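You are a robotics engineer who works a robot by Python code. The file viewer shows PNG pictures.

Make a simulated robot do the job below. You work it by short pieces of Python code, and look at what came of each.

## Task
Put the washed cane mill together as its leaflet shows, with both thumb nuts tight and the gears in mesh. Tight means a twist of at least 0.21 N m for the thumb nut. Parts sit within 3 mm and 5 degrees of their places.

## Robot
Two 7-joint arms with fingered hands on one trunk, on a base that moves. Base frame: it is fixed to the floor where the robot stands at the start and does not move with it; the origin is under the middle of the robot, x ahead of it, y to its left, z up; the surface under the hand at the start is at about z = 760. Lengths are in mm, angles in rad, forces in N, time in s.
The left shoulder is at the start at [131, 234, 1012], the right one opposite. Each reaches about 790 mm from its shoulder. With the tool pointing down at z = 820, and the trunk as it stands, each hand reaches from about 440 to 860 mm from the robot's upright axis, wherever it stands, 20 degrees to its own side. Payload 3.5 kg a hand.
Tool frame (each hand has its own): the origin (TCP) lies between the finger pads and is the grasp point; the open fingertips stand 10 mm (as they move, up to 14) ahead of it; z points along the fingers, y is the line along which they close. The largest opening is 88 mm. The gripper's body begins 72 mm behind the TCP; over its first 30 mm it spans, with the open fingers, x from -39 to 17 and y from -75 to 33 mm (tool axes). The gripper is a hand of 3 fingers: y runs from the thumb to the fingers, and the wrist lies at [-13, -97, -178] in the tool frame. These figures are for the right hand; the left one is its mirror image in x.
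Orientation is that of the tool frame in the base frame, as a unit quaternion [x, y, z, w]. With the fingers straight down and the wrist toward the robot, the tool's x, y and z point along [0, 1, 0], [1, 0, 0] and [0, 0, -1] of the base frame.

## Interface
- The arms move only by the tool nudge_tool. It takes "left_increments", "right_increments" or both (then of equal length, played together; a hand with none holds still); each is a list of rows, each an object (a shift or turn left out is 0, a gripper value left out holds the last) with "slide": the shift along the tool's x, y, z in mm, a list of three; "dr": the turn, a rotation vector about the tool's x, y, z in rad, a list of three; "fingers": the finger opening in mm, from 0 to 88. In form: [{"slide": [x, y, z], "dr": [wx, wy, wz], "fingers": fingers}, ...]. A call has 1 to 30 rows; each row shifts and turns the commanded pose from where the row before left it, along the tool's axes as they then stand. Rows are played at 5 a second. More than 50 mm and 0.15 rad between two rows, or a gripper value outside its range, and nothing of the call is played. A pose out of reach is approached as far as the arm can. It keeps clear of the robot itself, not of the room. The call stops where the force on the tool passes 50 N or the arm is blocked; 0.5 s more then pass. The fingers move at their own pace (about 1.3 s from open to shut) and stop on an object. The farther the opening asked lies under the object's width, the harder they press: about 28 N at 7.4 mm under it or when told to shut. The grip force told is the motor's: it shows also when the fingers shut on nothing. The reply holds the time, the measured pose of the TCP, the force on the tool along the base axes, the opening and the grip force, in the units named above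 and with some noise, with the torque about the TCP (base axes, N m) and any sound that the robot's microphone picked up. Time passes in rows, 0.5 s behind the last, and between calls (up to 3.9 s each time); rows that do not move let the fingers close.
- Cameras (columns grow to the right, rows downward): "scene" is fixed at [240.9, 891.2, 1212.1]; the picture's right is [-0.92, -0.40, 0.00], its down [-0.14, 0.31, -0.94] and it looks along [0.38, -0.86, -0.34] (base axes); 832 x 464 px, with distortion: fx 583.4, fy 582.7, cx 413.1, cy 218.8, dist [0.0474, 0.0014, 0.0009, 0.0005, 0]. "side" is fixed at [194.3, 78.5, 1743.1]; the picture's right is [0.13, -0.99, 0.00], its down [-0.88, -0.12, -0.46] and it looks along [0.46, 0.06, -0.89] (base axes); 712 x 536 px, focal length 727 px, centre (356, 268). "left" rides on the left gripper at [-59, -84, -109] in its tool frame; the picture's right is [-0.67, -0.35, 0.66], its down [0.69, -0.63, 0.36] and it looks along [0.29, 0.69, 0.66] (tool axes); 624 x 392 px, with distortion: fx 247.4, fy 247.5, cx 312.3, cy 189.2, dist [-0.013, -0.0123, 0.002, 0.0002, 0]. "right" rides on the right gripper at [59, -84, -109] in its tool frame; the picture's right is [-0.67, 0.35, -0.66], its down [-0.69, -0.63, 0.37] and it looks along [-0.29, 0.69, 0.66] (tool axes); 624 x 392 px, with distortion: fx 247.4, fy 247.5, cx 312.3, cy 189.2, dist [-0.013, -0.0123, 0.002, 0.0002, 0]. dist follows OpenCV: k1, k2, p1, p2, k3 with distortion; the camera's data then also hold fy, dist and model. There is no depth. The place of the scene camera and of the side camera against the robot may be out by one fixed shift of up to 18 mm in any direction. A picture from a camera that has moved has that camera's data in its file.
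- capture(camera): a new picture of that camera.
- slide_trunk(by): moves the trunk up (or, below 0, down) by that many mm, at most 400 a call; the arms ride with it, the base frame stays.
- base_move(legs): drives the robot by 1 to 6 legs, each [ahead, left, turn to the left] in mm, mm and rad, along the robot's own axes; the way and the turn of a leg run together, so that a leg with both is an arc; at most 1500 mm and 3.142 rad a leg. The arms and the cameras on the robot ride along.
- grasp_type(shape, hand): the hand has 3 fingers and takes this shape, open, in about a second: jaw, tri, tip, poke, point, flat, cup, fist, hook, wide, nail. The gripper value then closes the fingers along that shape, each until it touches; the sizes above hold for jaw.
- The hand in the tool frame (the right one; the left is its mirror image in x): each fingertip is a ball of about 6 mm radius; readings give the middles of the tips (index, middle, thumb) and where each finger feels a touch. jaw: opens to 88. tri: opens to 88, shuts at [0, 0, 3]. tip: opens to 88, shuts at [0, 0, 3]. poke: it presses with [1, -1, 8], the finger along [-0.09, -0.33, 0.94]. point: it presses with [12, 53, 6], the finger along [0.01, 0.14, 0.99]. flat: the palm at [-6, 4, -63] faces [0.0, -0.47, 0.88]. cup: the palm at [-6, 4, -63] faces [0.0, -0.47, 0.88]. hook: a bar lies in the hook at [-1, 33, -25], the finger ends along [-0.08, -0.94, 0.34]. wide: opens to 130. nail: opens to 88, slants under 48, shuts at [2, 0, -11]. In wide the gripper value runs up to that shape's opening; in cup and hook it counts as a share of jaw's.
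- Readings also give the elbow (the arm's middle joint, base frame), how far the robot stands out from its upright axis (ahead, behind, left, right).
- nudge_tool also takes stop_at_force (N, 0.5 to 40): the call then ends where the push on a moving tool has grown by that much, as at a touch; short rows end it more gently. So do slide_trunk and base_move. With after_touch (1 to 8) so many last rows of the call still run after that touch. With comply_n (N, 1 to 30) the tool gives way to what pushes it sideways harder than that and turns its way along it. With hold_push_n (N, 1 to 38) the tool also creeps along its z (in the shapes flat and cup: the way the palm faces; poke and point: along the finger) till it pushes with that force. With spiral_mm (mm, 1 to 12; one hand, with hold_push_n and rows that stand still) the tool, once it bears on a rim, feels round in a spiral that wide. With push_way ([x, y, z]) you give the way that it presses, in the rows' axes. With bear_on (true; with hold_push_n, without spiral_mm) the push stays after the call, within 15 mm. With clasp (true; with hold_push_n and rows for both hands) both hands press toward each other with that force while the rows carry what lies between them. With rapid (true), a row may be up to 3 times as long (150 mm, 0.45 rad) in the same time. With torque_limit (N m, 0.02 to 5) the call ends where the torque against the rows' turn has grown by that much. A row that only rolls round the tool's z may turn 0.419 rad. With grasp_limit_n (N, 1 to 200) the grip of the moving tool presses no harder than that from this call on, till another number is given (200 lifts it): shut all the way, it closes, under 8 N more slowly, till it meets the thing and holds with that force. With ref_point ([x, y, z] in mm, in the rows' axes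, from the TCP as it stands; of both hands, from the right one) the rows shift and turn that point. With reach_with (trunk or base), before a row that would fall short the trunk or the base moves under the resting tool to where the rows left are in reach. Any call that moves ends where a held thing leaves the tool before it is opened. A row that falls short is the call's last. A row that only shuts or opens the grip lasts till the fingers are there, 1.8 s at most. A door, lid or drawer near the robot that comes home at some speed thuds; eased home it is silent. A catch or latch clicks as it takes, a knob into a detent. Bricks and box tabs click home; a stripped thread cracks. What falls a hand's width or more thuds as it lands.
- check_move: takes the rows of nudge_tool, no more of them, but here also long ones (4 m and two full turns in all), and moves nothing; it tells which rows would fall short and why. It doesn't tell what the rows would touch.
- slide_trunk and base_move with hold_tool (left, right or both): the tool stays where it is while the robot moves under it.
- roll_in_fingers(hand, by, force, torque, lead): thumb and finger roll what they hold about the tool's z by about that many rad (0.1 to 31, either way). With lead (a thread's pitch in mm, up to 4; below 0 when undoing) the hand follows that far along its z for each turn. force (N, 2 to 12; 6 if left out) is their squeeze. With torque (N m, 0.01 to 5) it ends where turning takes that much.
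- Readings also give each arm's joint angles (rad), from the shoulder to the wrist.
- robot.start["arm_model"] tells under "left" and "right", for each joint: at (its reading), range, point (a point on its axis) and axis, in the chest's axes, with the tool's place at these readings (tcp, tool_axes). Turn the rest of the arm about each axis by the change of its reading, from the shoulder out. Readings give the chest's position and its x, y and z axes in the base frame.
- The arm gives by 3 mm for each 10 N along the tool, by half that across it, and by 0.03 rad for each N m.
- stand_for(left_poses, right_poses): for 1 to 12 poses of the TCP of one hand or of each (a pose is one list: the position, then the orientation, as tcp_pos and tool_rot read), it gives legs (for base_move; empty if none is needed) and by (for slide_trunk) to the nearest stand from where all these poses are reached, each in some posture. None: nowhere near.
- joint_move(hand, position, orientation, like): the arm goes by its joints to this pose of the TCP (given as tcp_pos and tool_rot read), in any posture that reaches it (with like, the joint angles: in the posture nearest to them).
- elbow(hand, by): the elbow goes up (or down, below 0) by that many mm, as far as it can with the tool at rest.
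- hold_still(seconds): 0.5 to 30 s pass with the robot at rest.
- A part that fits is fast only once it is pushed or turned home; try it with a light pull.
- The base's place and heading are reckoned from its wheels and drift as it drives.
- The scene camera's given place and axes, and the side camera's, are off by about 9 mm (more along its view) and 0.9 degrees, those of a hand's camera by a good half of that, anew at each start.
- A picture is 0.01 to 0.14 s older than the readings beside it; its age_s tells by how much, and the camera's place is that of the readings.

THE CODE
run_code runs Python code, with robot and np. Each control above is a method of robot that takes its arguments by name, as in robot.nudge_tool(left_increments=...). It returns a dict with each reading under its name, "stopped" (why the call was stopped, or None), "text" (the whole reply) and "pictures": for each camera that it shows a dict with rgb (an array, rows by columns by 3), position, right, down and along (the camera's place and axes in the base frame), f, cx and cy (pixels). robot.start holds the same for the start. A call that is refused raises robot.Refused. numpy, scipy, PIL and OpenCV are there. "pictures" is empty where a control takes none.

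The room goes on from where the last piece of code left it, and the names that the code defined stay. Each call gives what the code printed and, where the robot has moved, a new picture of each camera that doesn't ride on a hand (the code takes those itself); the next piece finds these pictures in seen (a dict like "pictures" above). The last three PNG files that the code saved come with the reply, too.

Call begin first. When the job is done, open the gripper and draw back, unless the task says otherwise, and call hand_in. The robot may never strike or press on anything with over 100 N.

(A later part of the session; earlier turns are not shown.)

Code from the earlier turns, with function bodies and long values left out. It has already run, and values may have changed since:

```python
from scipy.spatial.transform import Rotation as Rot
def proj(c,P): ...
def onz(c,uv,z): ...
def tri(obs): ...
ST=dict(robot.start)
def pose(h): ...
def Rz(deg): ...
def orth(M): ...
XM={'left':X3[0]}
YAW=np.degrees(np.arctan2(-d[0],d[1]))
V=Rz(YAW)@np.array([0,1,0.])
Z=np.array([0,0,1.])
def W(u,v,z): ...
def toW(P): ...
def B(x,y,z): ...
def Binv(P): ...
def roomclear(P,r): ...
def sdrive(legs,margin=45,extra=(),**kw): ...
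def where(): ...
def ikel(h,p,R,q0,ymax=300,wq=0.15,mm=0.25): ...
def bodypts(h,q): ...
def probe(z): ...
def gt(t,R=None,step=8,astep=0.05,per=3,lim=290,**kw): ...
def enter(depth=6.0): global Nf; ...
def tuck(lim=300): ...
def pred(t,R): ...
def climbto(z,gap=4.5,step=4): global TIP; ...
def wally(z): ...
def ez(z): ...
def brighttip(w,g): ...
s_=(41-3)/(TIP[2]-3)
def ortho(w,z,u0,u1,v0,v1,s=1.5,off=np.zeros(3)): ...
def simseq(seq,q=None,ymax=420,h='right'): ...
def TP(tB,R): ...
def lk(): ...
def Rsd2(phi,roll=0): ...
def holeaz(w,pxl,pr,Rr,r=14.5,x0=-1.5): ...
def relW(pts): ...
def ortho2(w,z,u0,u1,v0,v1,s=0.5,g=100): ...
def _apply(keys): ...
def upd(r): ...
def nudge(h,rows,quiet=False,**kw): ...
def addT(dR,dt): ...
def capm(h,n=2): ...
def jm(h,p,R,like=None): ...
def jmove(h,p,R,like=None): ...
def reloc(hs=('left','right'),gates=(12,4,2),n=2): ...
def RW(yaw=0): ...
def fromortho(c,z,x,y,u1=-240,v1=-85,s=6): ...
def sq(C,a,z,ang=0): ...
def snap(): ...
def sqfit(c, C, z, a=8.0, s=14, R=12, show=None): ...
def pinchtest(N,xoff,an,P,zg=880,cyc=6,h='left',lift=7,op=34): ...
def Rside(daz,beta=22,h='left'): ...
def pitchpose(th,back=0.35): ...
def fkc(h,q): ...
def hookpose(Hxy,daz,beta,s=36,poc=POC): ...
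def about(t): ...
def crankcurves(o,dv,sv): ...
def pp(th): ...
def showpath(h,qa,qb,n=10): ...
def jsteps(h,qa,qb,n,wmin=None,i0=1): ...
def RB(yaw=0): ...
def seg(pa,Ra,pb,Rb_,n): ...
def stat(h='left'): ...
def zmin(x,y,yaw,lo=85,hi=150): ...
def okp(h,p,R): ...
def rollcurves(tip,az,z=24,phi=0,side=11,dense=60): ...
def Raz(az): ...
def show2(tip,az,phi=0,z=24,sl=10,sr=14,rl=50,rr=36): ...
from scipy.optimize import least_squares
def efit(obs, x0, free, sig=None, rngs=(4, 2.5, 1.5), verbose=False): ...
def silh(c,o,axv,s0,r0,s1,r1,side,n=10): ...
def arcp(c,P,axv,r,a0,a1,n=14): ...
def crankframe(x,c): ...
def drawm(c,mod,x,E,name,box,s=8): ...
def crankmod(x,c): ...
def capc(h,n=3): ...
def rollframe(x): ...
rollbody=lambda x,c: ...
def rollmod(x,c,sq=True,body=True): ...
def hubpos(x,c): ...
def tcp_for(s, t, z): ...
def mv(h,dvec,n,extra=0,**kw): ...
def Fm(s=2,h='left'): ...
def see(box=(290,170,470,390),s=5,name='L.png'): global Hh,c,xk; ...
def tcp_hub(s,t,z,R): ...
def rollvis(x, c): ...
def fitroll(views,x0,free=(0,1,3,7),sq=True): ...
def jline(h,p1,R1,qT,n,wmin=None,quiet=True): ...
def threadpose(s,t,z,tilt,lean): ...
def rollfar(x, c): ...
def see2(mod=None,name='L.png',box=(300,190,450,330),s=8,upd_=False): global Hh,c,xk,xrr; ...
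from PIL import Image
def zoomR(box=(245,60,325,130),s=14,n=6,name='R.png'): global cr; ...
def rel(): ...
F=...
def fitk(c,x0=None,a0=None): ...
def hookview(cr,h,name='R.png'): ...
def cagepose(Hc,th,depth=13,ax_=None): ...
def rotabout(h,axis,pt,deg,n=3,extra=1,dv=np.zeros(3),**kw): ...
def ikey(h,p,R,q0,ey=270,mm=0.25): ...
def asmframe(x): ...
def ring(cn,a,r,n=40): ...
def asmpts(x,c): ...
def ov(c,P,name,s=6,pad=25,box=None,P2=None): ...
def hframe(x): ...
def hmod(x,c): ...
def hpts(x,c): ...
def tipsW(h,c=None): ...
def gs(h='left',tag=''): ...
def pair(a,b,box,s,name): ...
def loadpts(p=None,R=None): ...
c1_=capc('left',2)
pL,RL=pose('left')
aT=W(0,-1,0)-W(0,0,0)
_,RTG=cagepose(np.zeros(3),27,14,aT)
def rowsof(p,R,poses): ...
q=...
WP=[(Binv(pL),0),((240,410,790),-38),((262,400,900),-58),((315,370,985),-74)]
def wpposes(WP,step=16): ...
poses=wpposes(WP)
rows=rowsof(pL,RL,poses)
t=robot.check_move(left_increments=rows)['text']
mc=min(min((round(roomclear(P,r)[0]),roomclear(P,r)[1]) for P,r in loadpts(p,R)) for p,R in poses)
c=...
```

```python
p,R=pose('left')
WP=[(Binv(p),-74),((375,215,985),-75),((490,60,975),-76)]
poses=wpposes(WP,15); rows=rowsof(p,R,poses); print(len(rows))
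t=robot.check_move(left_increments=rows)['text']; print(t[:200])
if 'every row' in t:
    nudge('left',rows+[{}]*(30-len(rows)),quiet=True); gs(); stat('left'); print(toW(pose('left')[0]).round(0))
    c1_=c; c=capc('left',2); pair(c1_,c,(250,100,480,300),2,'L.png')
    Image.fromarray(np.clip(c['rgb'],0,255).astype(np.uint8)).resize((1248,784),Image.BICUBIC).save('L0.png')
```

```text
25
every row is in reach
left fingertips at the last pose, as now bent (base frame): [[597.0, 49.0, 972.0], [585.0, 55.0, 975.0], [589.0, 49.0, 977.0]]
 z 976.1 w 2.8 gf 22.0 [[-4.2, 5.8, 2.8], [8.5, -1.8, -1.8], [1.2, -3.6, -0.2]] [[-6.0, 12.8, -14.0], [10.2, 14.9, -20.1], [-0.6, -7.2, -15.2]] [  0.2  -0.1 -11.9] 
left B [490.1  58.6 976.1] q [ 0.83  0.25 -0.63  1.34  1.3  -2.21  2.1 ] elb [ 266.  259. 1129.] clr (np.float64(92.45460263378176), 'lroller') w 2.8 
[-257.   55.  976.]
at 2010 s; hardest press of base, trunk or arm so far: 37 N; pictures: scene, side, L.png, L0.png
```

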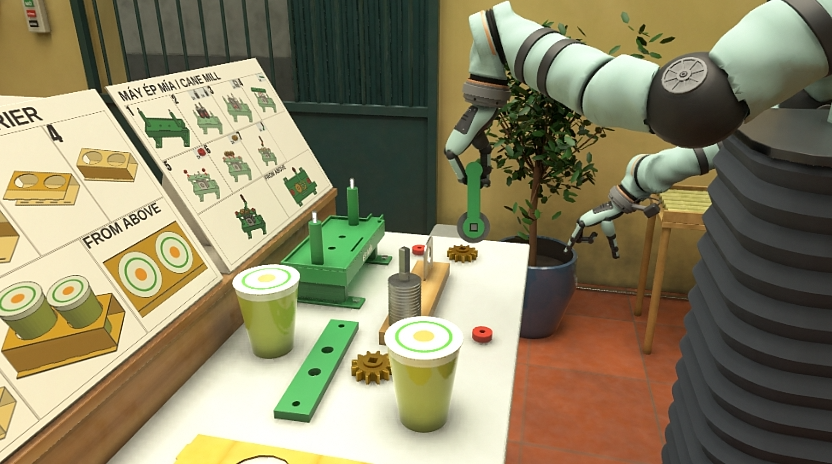

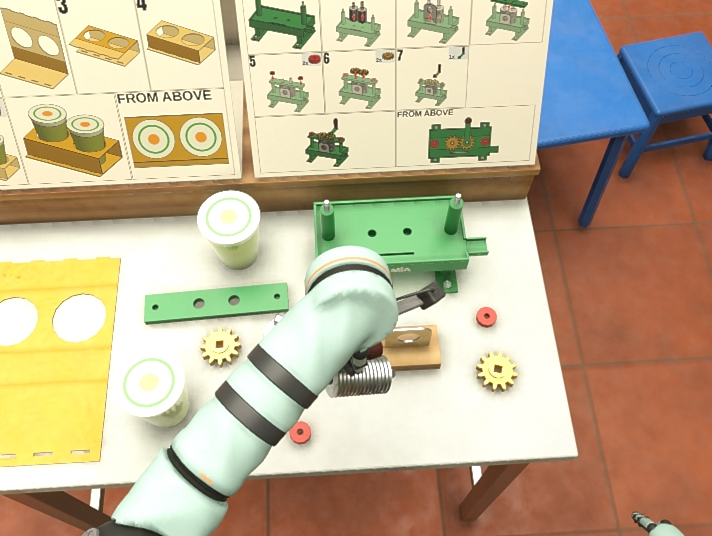

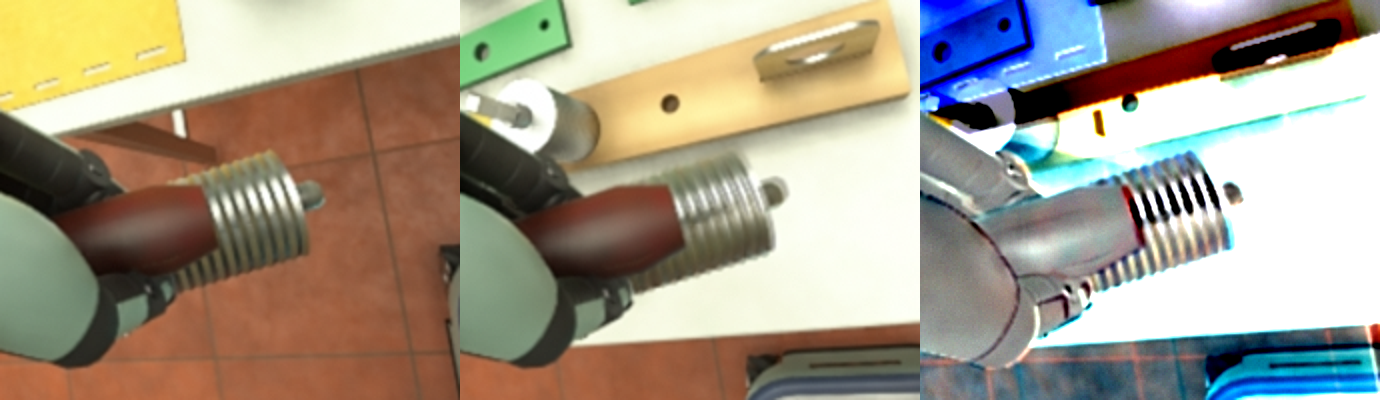

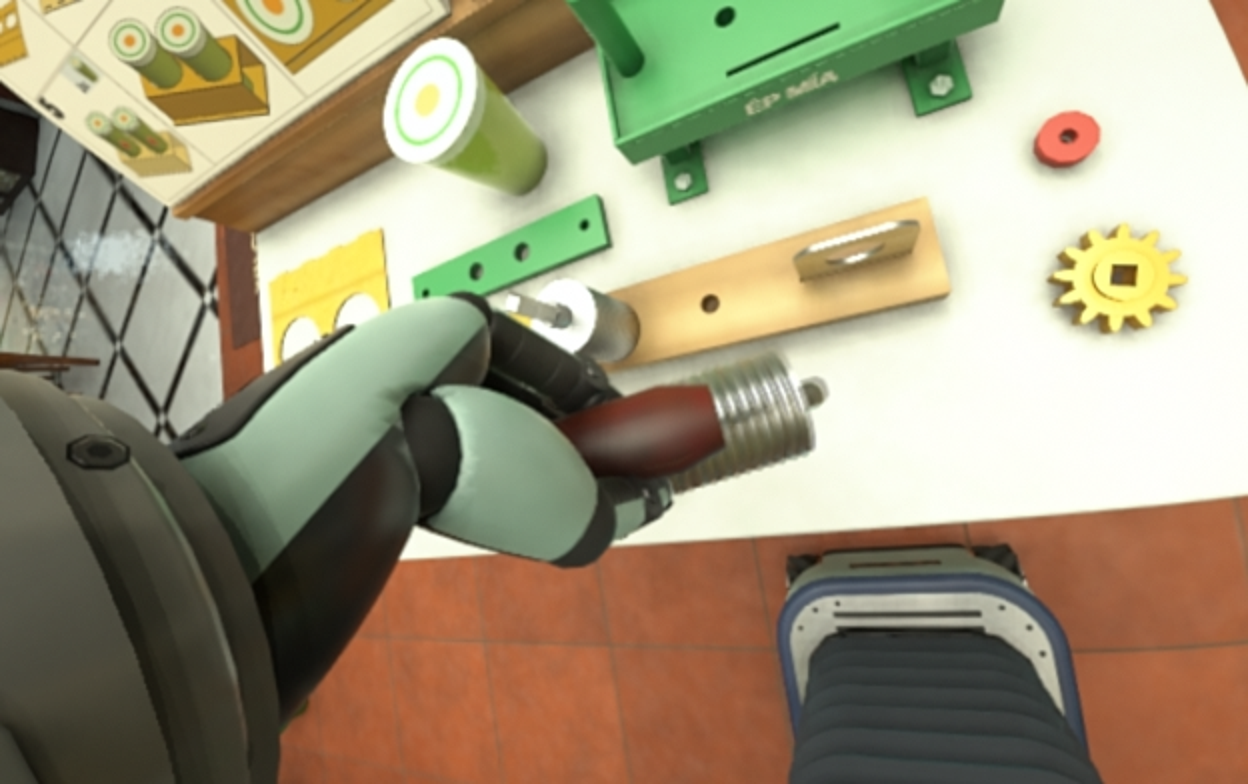

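```python
def loadpts(p=None,R=None):
    if p is None: p,R=pose('left')
    a=-R[:,0]; a=a-(a@Z)*Z; a/=np.linalg.norm(a); a=Rz(-30)@a
    return [(p+s*a+z*Z,r) for s,z,r in ((-52,-50,20),(-15,-70,33),(15,-80,33),(50,-92,15),(-35,15,20))]
r=sdrive([[115,-25,0]],margin=20,extra=loadpts()); gs(); stat('left')
reloc(('left',)); print(toW(pose('left')[0]).round(0))
c=capc('left',3); Image.fromarray(np.clip(c['rgb'],0,255).astype(np.uint8)).resize((1248,784),Image.BICUBIC).save('L0.png')
print(XM.keys())
```

```text
clearance (28, 'plate', 0, array([491.,  44., 896.]))
base [119.94, -37.51, 0.15733] stop None [551.0, 253.0, 335.0, 404.0]
 z 976.0 w 1.3 gf 22.0 [[-7.1, 6.1, 2.8], [8.4, -3.1, -1.5], [-0.1, -3.6, 0.6]] [[-8.5, 12.0, -12.3], [6.5, 14.8, -20.4], [-2.7, -6.5, -16.4]] [  0.2  -0.1 -11.9] 
left B [494.5  66.8 976. ] q [ 0.83  0.25 -0.63  1.34  1.3  -2.22  2.11] elb [ 267.  265. 1134.] clr (np.float64(97.41332814724758), 'postL') w 1.3 
reloc [-0.88 10.75  1.14] [19] med 0.28
base uv [-634.  -28.] hd -1.3
[-138.   28.  976.]
dict_keys(['left', 'right', 'side', 'scene'])
at 2017 s; hardest press of base, trunk or arm so far: 37 N; pictures: scene, side, L0.png
```

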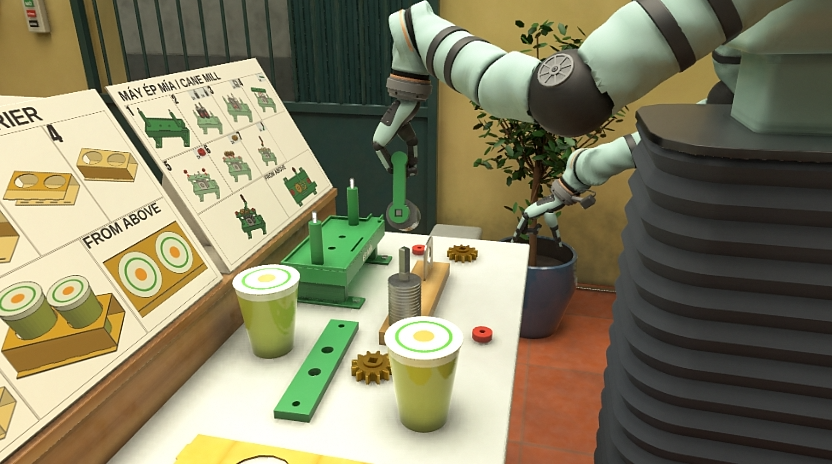

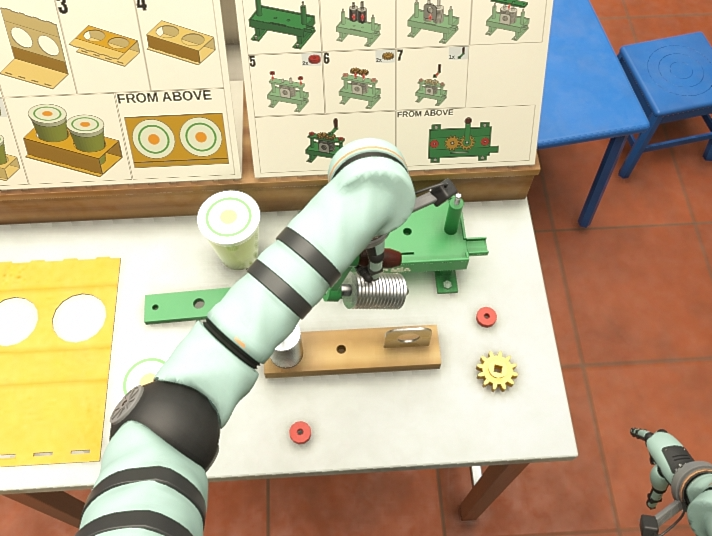

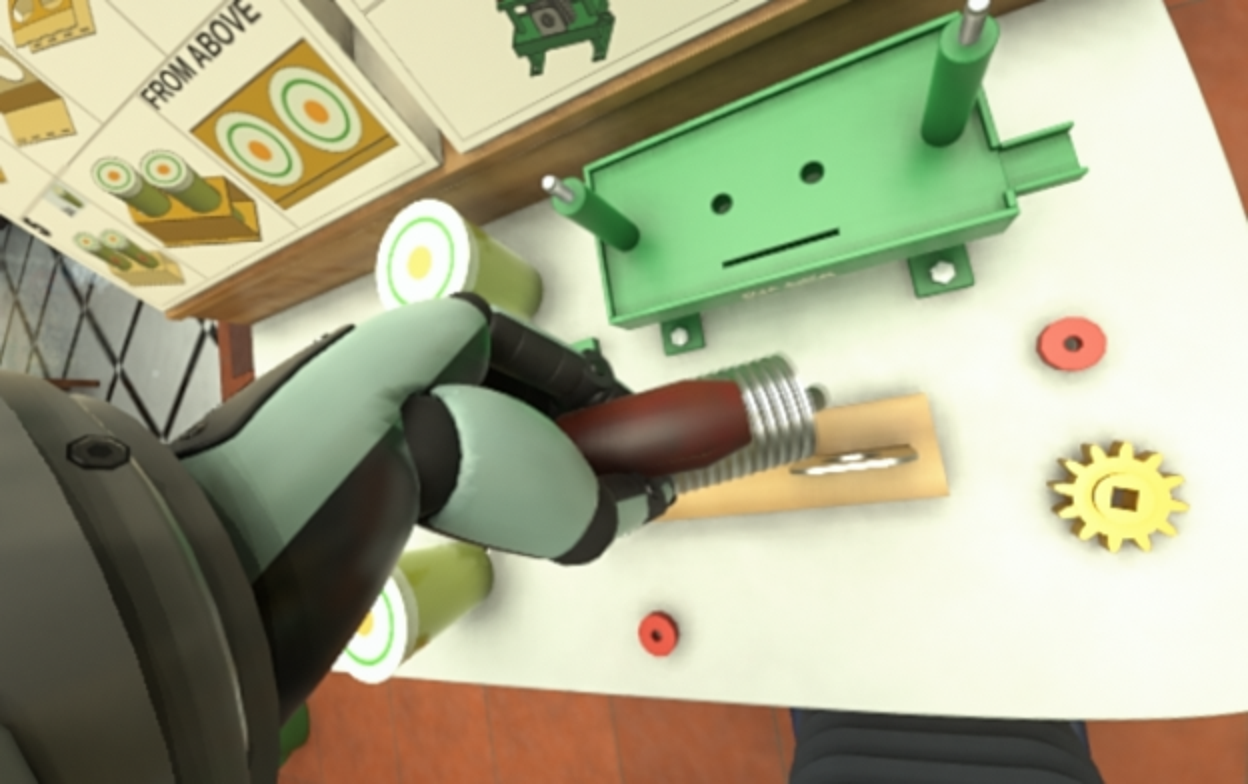

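```python
o_=W(0,0,0); x=np.array([-0.88,10.75,1.14]); R_=Rz(x[2]); addT(R_,o_+[x[0],x[1],0]-R_@o_); where(); print(toW(pose('left')[0]).round(1))
c=capc('left',3); cs=capc('side',3); cn=capc('scene',3)
hubW=tri([(cn,(399,213)),(cs,(326,293))]) if False else None
p,R=pose('left')
aa=W(0,-1,0)-W(0,0,0)
XA=np.r_[p-50*aa-47*Z,np.degrees(np.arctan2(aa[1],aa[0])),0,22,2]
ov(c,asmpts(XA,c),'L.png',5); ov(cs,asmpts(XA,cs),'S.png',8); ov(cn,asmpts(XA,cn),'N.png',10)
```

```text
base uv [-632.  -30.] hd -0.2
[-137.7   35.5  976. ]
at 2021 s; hardest press of base, trunk or arm so far: 37 N; pictures: L.png, S.png, N.png
```

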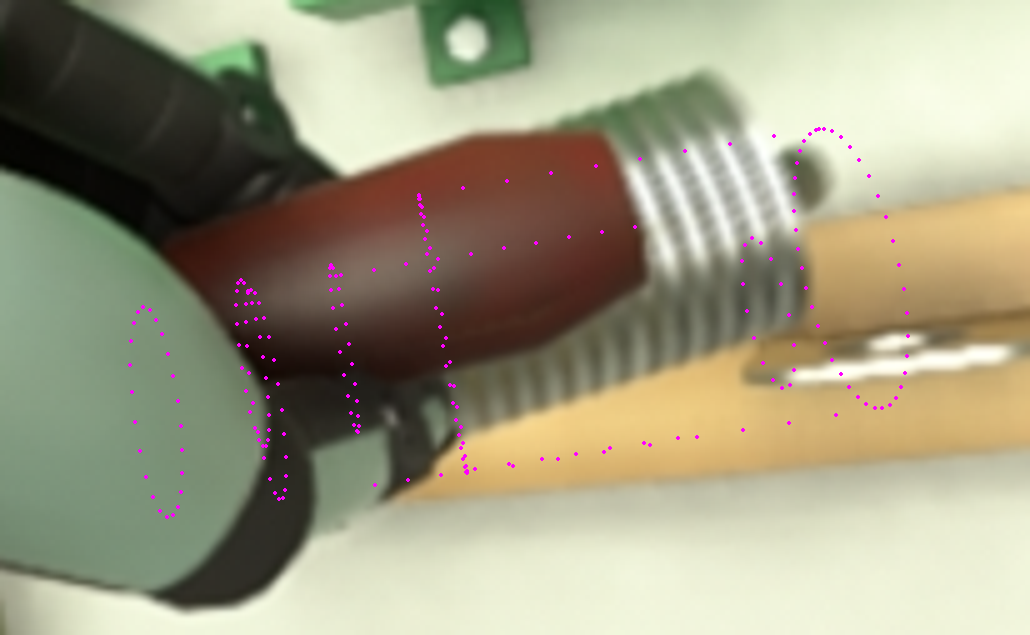

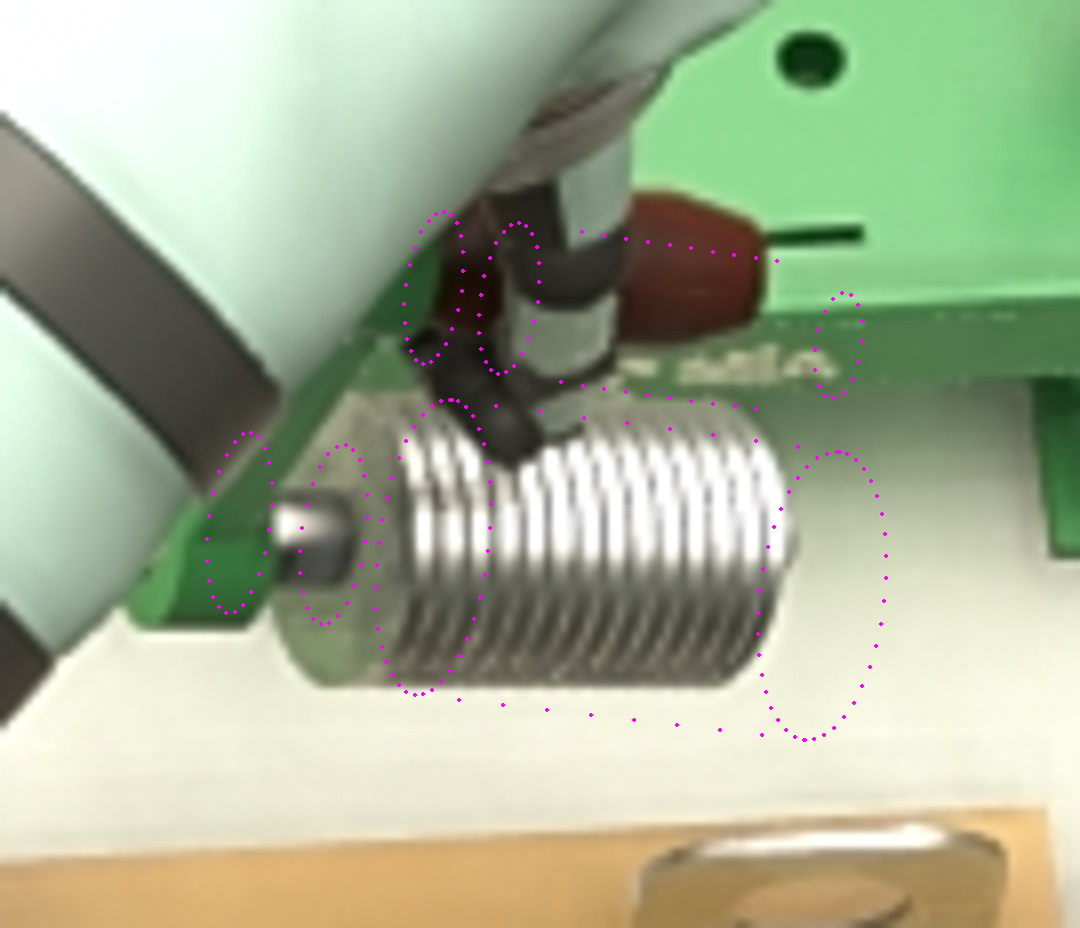

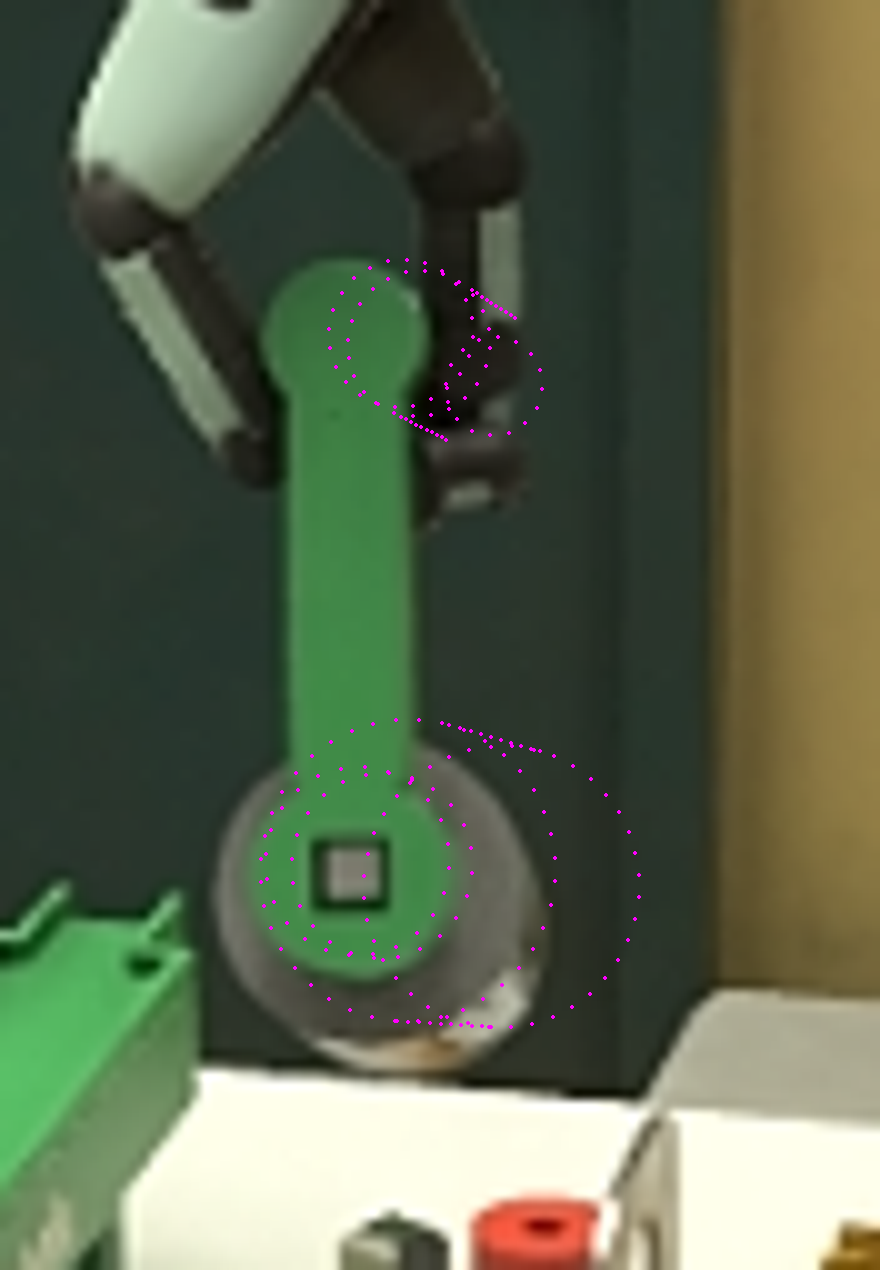

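```python
bx={k:ov(cc,asmpts(XA,cc),'tmp.png',s) for k,cc,s in (('L',c,5),('S',cs,8),('N',cn,10))}; print(bx)
def U(k,x,y): s={'L':5,'S':8,'N':10}[k]; return np.array([x/s+bx[k][0]-0.5,y/s+bx[k][1]-0.5])
def feat(x):
    oo,a,l,dv,bo=asmframe(x); return dict(tip=oo,near=oo+35*a,far=oo+104*a,boss=bo,hend=bo+66*a)
OB=[(cn,'tip',U('N',352,873)),(cn,'near',U('N',368,895)),(cn,'boss',U('N',345,338)),(cn,'far',U('N',405,930)),(cs,'near',U('S',338,538)),(cs,'far',U('S',730,538)),(cs,'hend',U('S',745,275)),(c,'far',U('L',752,195)),(c,'hend',U('L',618,210))]
def f(xf):
    x=np.r_[xf,2]; F=feat(x); return np.concatenate([(proj(cc,np.array([F[k]]))[0]-u)*(0.4 if cc is c else 1) for cc,k,u in OB])
s_=least_squares(f,XA[:6]); XA=np.r_[s_.x,2]; print(np.round(s_.fun,1)); print('tip',toW(XA[:3]).round(1),'az',XA[3]-YAW,'lean',XA[4],'pitch',XA[5]); F=feat(XA); print({k:toW(v).round(0) for k,v in F.items()})
ov(c,asmpts(XA,c),'L.png',4); ov(cs,asmpts(XA,cs),'S.png',6); ov(cn,asmpts(XA,cn),'N.png',7)
```

```text
{'L': (246, 161, 452, 288), 'S': (306, 224, 441, 340), 'N': (365, 125, 453, 252)}
[-0.4  0.7  0.2 -0.1  0.7  0.8  0.3 -1.1  1.  -0.4 -1.1 -0.1  0.  -0.4 -1.   1.3  0.6 -0.5]
Traceback (most recent call last):
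  File "code368", line 8, in <module>
    s_=least_squares(f,XA[:6]); XA=np.r_[s_.x,2]; print(np.round(s_.fun,1)); print('tip',toW(XA[:3]).round(1),'az',XA[3]-YAW,'lean',XA[4],'pitch',XA[5]); F=feat(XA); print({k:toW(v).round(0) for k,v in F.items()})
                                                                                         ~~~^^^^^^^^
  File "code15", line 3, in toW
    d=np.array(P[:3])-np.array([MC[0],MC[1],0]); return np.array([d@U,d@V,d[2]])
                                                                  ~^~
ValueError: matmul: Input operand 1 does not have enough dimensions (has 0, gufunc core with signature (n?,k),(k,m?)->(n?,m?) requires 1)
at 2021 s; hardest press of base, trunk or arm so far: 37 N; pictures: tmp.png
```

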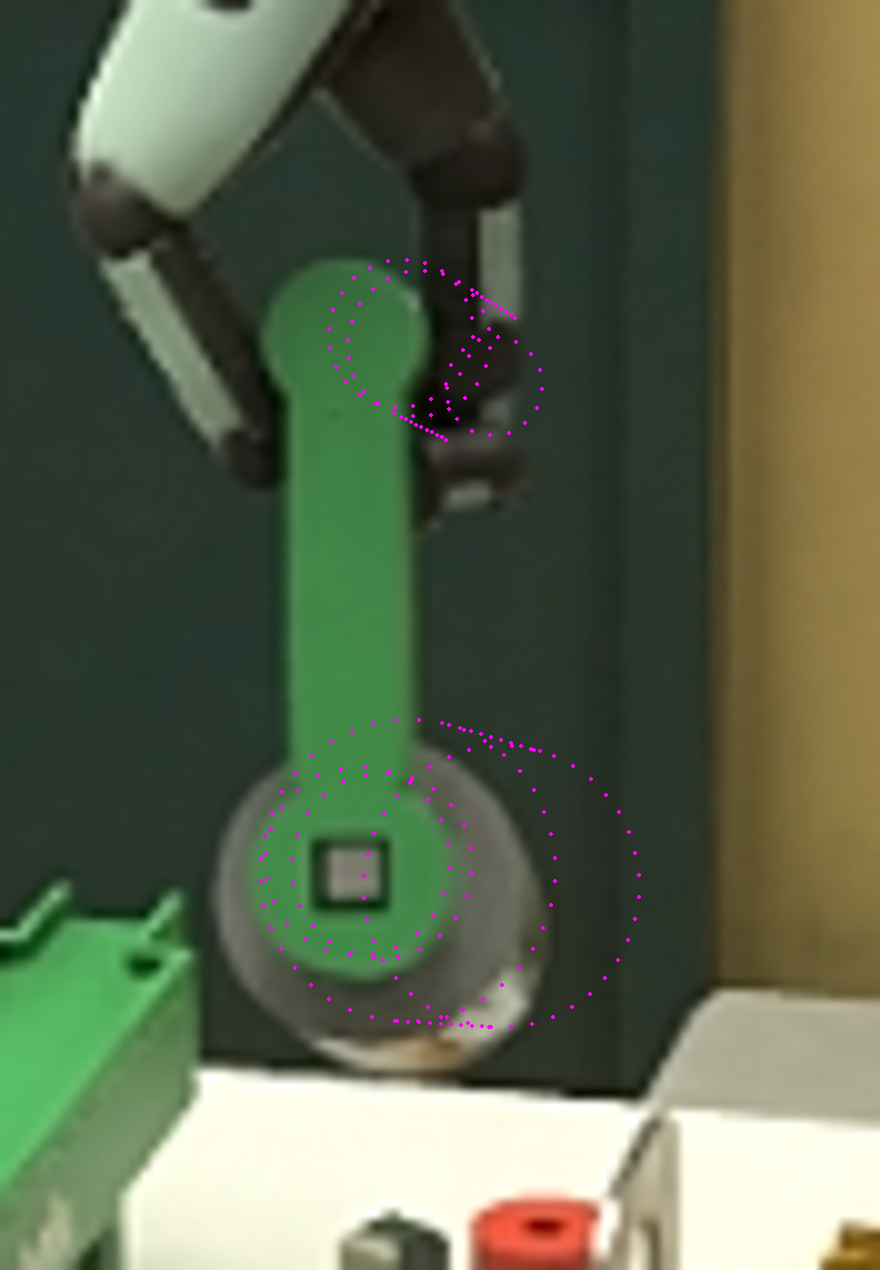

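```python
PX=U; U=np.cross(V,Z); print(U,np.cos(np.radians(YAW)),np.sin(np.radians(YAW)))
import types
def names(co):
    s=set(co.co_names)
    for k in co.co_consts:
        if isinstance(k,types.CodeType): s|=names(k)
    return s
new={'SH','Q','RL','RC','RR','WP','ring','ov','feat','pair','gs','rel','F','F0','OB','bx','cs','cn','cr','XA','XH','KB','Rb','a','q','e','el','t','r','rows','poses','mc','ims','im','bo','p','R','x','f','g','aa','R_','o_','L','P','oc','ikey','rowsof','PX'}
for k,v in list(globals().items()):
    if isinstance(v,types.FunctionType) and v.__code__.co_filename.startswith('code'):
        n=int(v.__code__.co_filename[4:]); hit=names(v.__code__)&new
        if n<345 and hit: print(k,hit,end='; ')
print()
print('tip',toW(XA[:3]).round(1),'az',XA[3]-YAW,'lean',XA[4],'pitch',XA[5]); print({k:toW(v).round(0) for k,v in feat(XA).items()})
ov(c,asmpts(XA,c),'L.png',4); ov(cs,asmpts(XA,cs),'S.png',6)
```

```text
[ 0.98  0.18 -0.  ] 0.9837423669105231 0.17958551039903467
BA {'x'}; fitcurve {'x'}; locate {'x'}; fitcam {'x'}; ik {'x'}; viewpose {'x'}; lowest {'x'}; lowpose {'x'}; narrow {'x'}; Rsd {'Rb'}; sdcen {'x'}; RLh {'Rb'}; viewpose2 {'x'}; ikel {'x'}; nutdisc {'x'}; fitnut {'x'}; enter {'Rb'}; probe {'Rb'}; reloc {'x'}; sqfit {'x'}; pitchpose {'a'}; show2 {'cr'}; efit {'x'}; zoomR {'cr'}; 
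tip [-140.1   98.4  930.8] az -81.15983737702894 lean -1.339869985170184 pitch 23.800868713240206
{'tip': array([-140.,   98.,  931.]), 'near': array([-135.,   67.,  917.]), 'far': array([-125.,    4.,  889.]), 'boss': array([-133.,   65., 1003.]), 'hend': array([-124.,    5.,  977.])}
at 2021 s; hardest press of base, trunk or arm so far: 37 N; pictures: L.png, S.png
```

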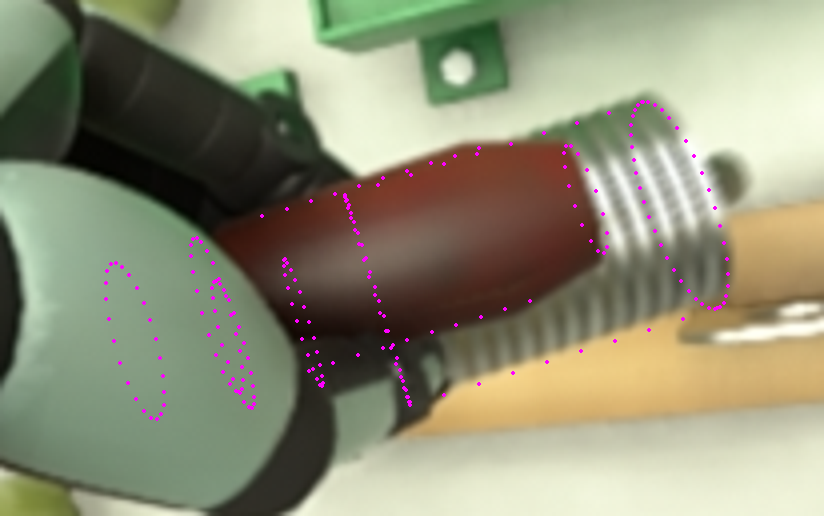

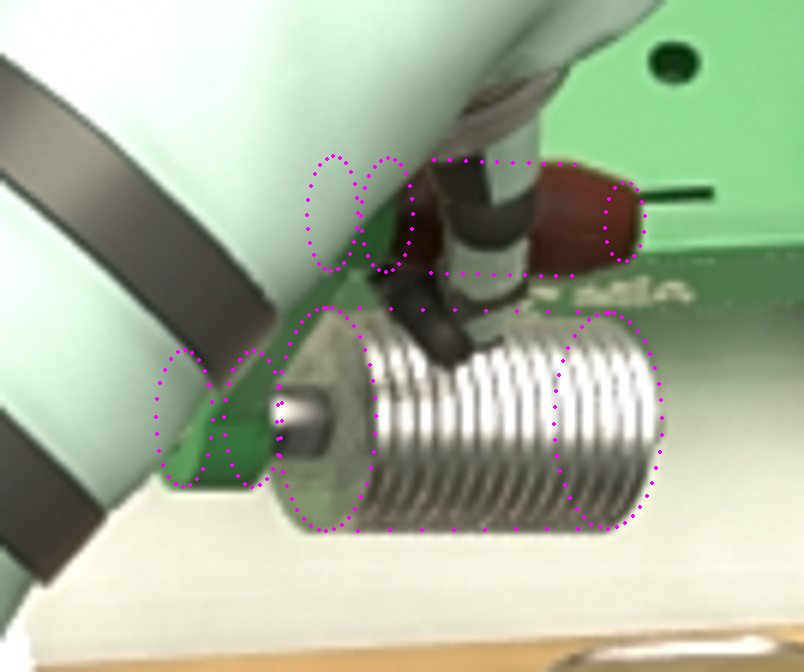

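```python
for nm,uv,z in (('footL',(324,299),765),('footL',(345,298),765),('footR',(436,293),765),('footR',(457,292),765),('rimL',(316,266),838),('rimR',(467,260),838),('rackback',(300,331),780),('rackback',(438,326),780)):
    print(nm,toW(onz(cs,np.array(uv,float),z)).round(0))
oo,a,l,dv,bo=asmframe(XA); up_=np.cross(a,l); rim=oo+104*a-24*up_; print('rim',toW(rim).round(1))
tg=W(-92,-52,rim[2])
rotabout('left',Z,rim,-8.8,n=9,extra=4,dv=tg-rim); gs(); stat('left')
XA[:3]=tg+Rz(-8.8)@(XA[:3]-rim); XA[3]-=8.8
if not ST['stopped']:
    upd(robot.slide_trunk(by=-60)); gs(); XA[2]-=60
c=capc('left',2); cs=capc('side',2); cn=capc('scene',2)
ov(c,asmpts(XA,c),'L.png',4,pad=60); ov(cs,asmpts(XA,cs),'S.png',6,pad=40); ov(cn,asmpts(XA,cn),'N.png',6,pad=50)
```

```text
footL [-73. 101. 765.]
footL [-73.  70. 765.]
footR [-73. -68. 765.]
footR [-73. -99. 765.]
rimL [-56. 109. 838.]
rimR [ -58. -106.  838.]
rackback [-129.  137.  780.]
rackback [-133.  -62.  780.]
rim [-127.    13.9  866.9]
 z 977.7 w 0.9 gf 21.8 [[-10.6, 7.0, 3.8], [8.4, -5.3, -2.8], [-1.1, -2.7, 1.4]] [[-10.7, 12.5, -12.8], [7.7, 14.8, -20.4], [-3.3, -7.1, -15.8]] [  0.1  -0.1 -11.7] 
left B [531.1   4.3 977.7] q [ 1.05  0.08 -0.68  0.92  1.18 -1.93  1.79] elb [ 296.  196. 1181.] clr (np.float64(92.46538113713427), 'leaflets') w 0.9 
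 z 919.5 w 1.5 gf 21.6 [[-10.4, 5.6, 3.4], [8.0, -6.3, -2.9], [1.1, -1.7, -0.8]] [[-11.6, 12.0, -14.4], [10.8, 17.4, -21.5], [-2.4, -6.9, -15.6]] [  0.1  -0.1 -11.7]
at 2031 s; hardest press of base, trunk or arm so far: 37 N; pictures: scene, side, L.png, S.png, N.png
```

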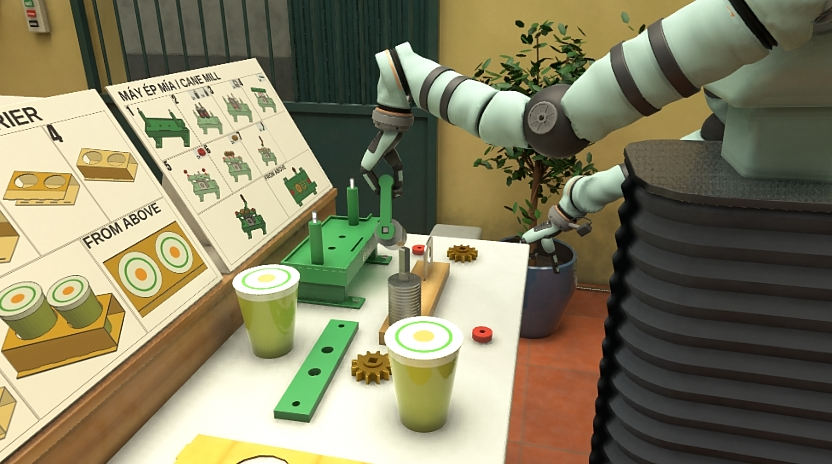

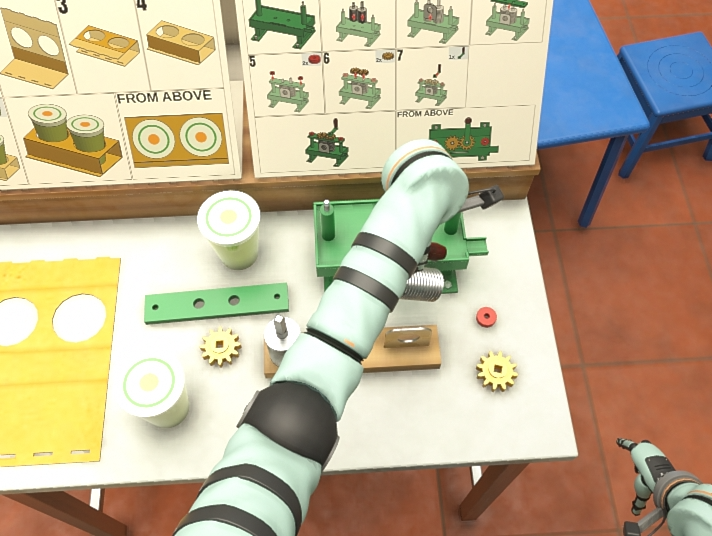

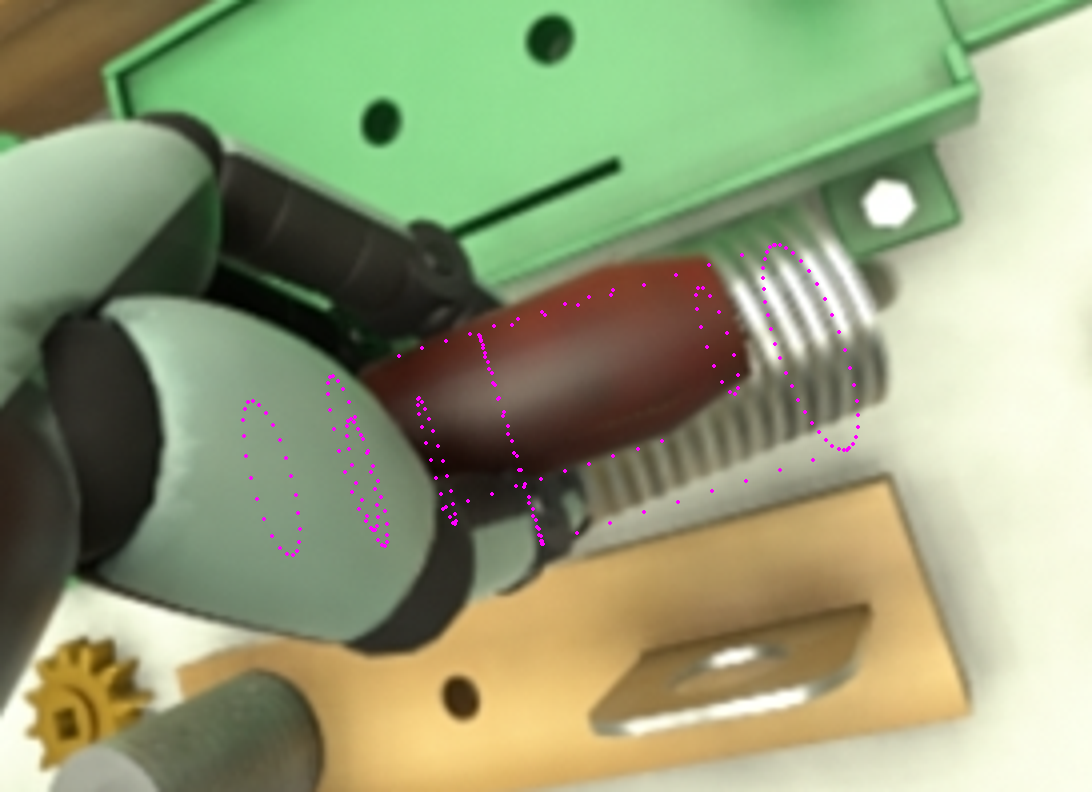

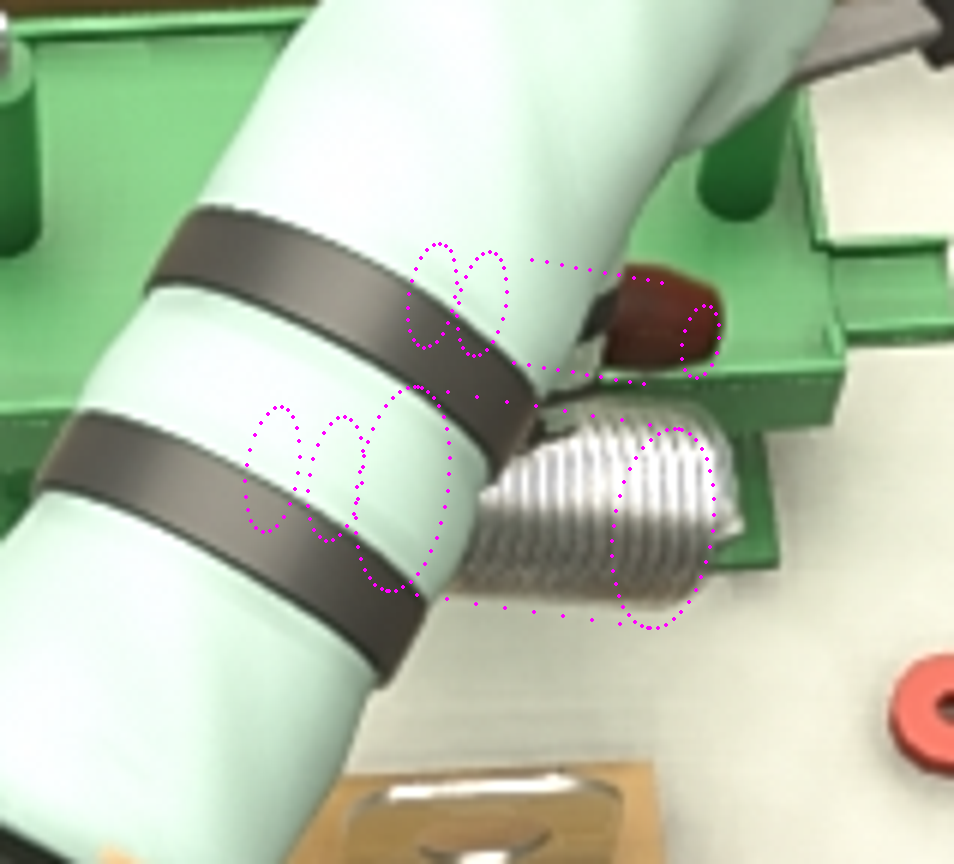

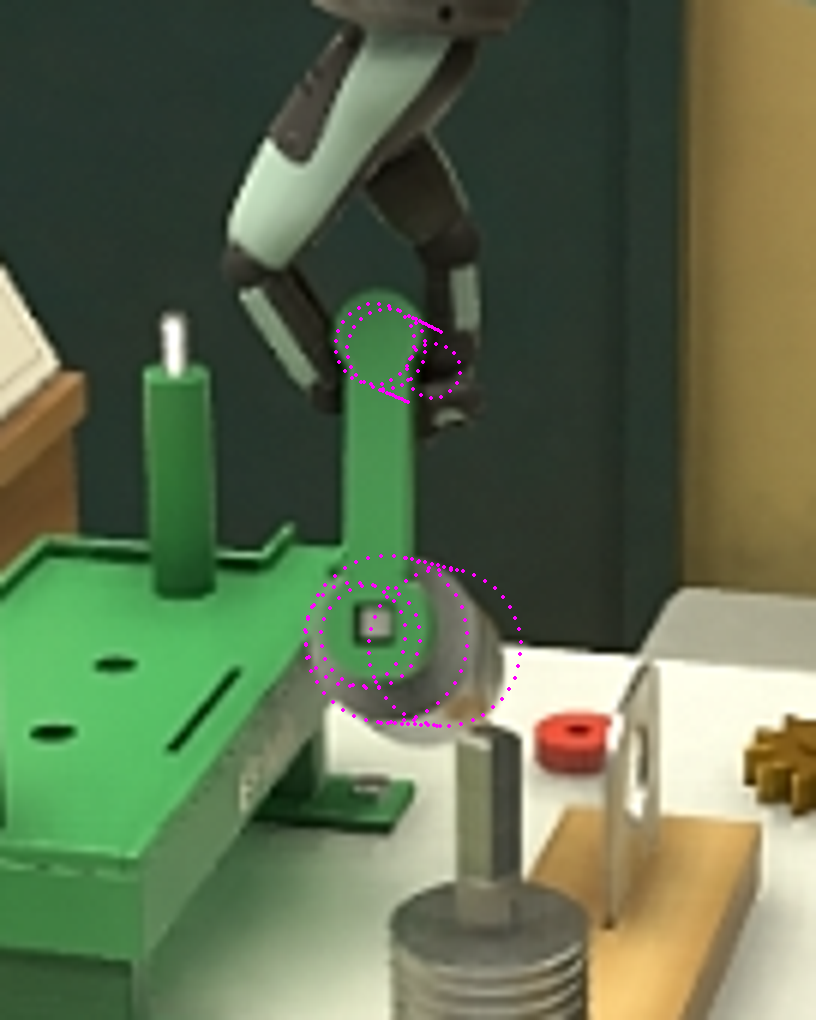

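```python
bx={'L':(ov(c,asmpts(XA,c),'L.png',4,pad=60),4),'S':(ov(cs,asmpts(XA,cs),'S.png',6,pad=40),6),'N':(ov(cn,asmpts(XA,cn),'N.png',6,pad=50),6)}
def PX(k,x,y): b,s=bx[k]; return np.array([x/s+b[0]-0.5,y/s+b[1]-0.5])
def clickfit(OB,XA):
    def f(xf):
        F=feat(np.r_[xf,2]); return np.concatenate([(proj(cc,np.array([F[k]]))[0]-u)*(0.4 if cc['cam'] in('left','right') else 1) for cc,k,u in OB])
    s=least_squares(f,XA[:6]); X=np.r_[s.x,2]; print('res',np.abs(s.fun).max().round(1),'az %.1f lean %.1f pitch %.1f'%(X[3]-YAW,X[4],X[5]),{k:toW(v).round(0) for k,v in feat(X).items()}); return X
XA=clickfit([(cn,'tip',PX('N',376,622)),(cn,'near',PX('N',388,632)),(cn,'boss',PX('N',377,332)),(cn,'far',PX('N',425,668)),(cs,'far',PX('S',685,505)),(cs,'hend',PX('S',705,322)),(c,'far',PX('L',838,303)),(c,'hend',PX('L',728,318))],XA)
oo,a,l,dv,bo=asmframe(XA); up_=np.cross(a,l); rim=oo+104*a-24*up_; print('rim',toW(rim).round(1))
tg=W(-95,-48,rim[2]); dy=-90+YAW-XA[3]
if np.linalg.norm(tg-rim)<25 and abs(dy)<10:
    rotabout('left',Z,rim,dy,n=4,extra=2,dv=tg-rim); XA[:3]=tg+Rz(dy)@(XA[:3]-rim); XA[3]+=dy; rim=tg.copy()
    z0=pose('left')[0][2]; upd(robot.slide_trunk(by=-30)); gs()
    mv('left',-(rim[2]-761-30+5)*Z,12,0,stop_at_force=3); gs(); stat('left')
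    dz=pose('left')[0][2]-z0; XA[2]+=dz; rim[2]+=dz; print('rim',toW(rim).round(1),Fm(1))
c=capc('left',2); cs=capc('side',2); cn=capc('scene',2)
ov(c,asmpts(XA,c),'L.png',4,pad=60); ov(cs,asmpts(XA,cs),'S.png',6,pad=40); ov(cn,asmpts(XA,cn),'N.png',6,pad=50)
```

```text
res 4.1 az -84.3 lean -0.6 pitch 24.0 {'tip': array([-95.,  29., 870.]), 'near': array([-92.,  -3., 856.]), 'far': array([-86., -65., 828.]), 'boss': array([-91.,  -5., 943.]), 'hend': array([-85., -65., 916.])}
rim [-87.1 -55.8 806.2]
 z 889.4 w 1.2 gf 21.9 [[-7.2, 7.2, 2.8], [9.1, -6.3, -3.6], [-0.7, -1.8, 1.4]] [[-8.4, 12.2, -13.8], [7.3, 12.1, -18.8], [-2.4, -6.4, -15.7]] [  0.2  -0.3 -11.8] 
 z 869.7 w 1.5 gf 22.3 [[-8.7, 4.9, 3.2], [9.2, -8.8, -5.5], [0.2, -0.6, -0.6]] [[-11.9, 11.5, -14.1], [10.3, 17.6, -22.5], [-2.7, -8.1, -19.8]] [  0.2  -0.3 -11.8] stopped in row 12 (left hand): the force on the tool changed by as much as was asked; the commanded pose now lies on the row's line, as far along as the tool got
left B [527.8  13.  869.7] q [ 0.89 -0.08 -0.29  1.06  0.81 -2.08  1.56] elb [ 272.  172. 1036.] clr (np.float64(33.433649196331565), 'mill') w 1.5 stopped in row 12 (left hand): the force on the tool changed by as much as was asked; the commanded pose now lies on the row's line, as far along as the tool got
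rim [-95.  -48.  757.5] [ -0.17   0.04 -11.67]
at 2038 s; hardest press of base, trunk or arm so far: 37 N; pictures: scene, side, L.png, S.png, N.png
```

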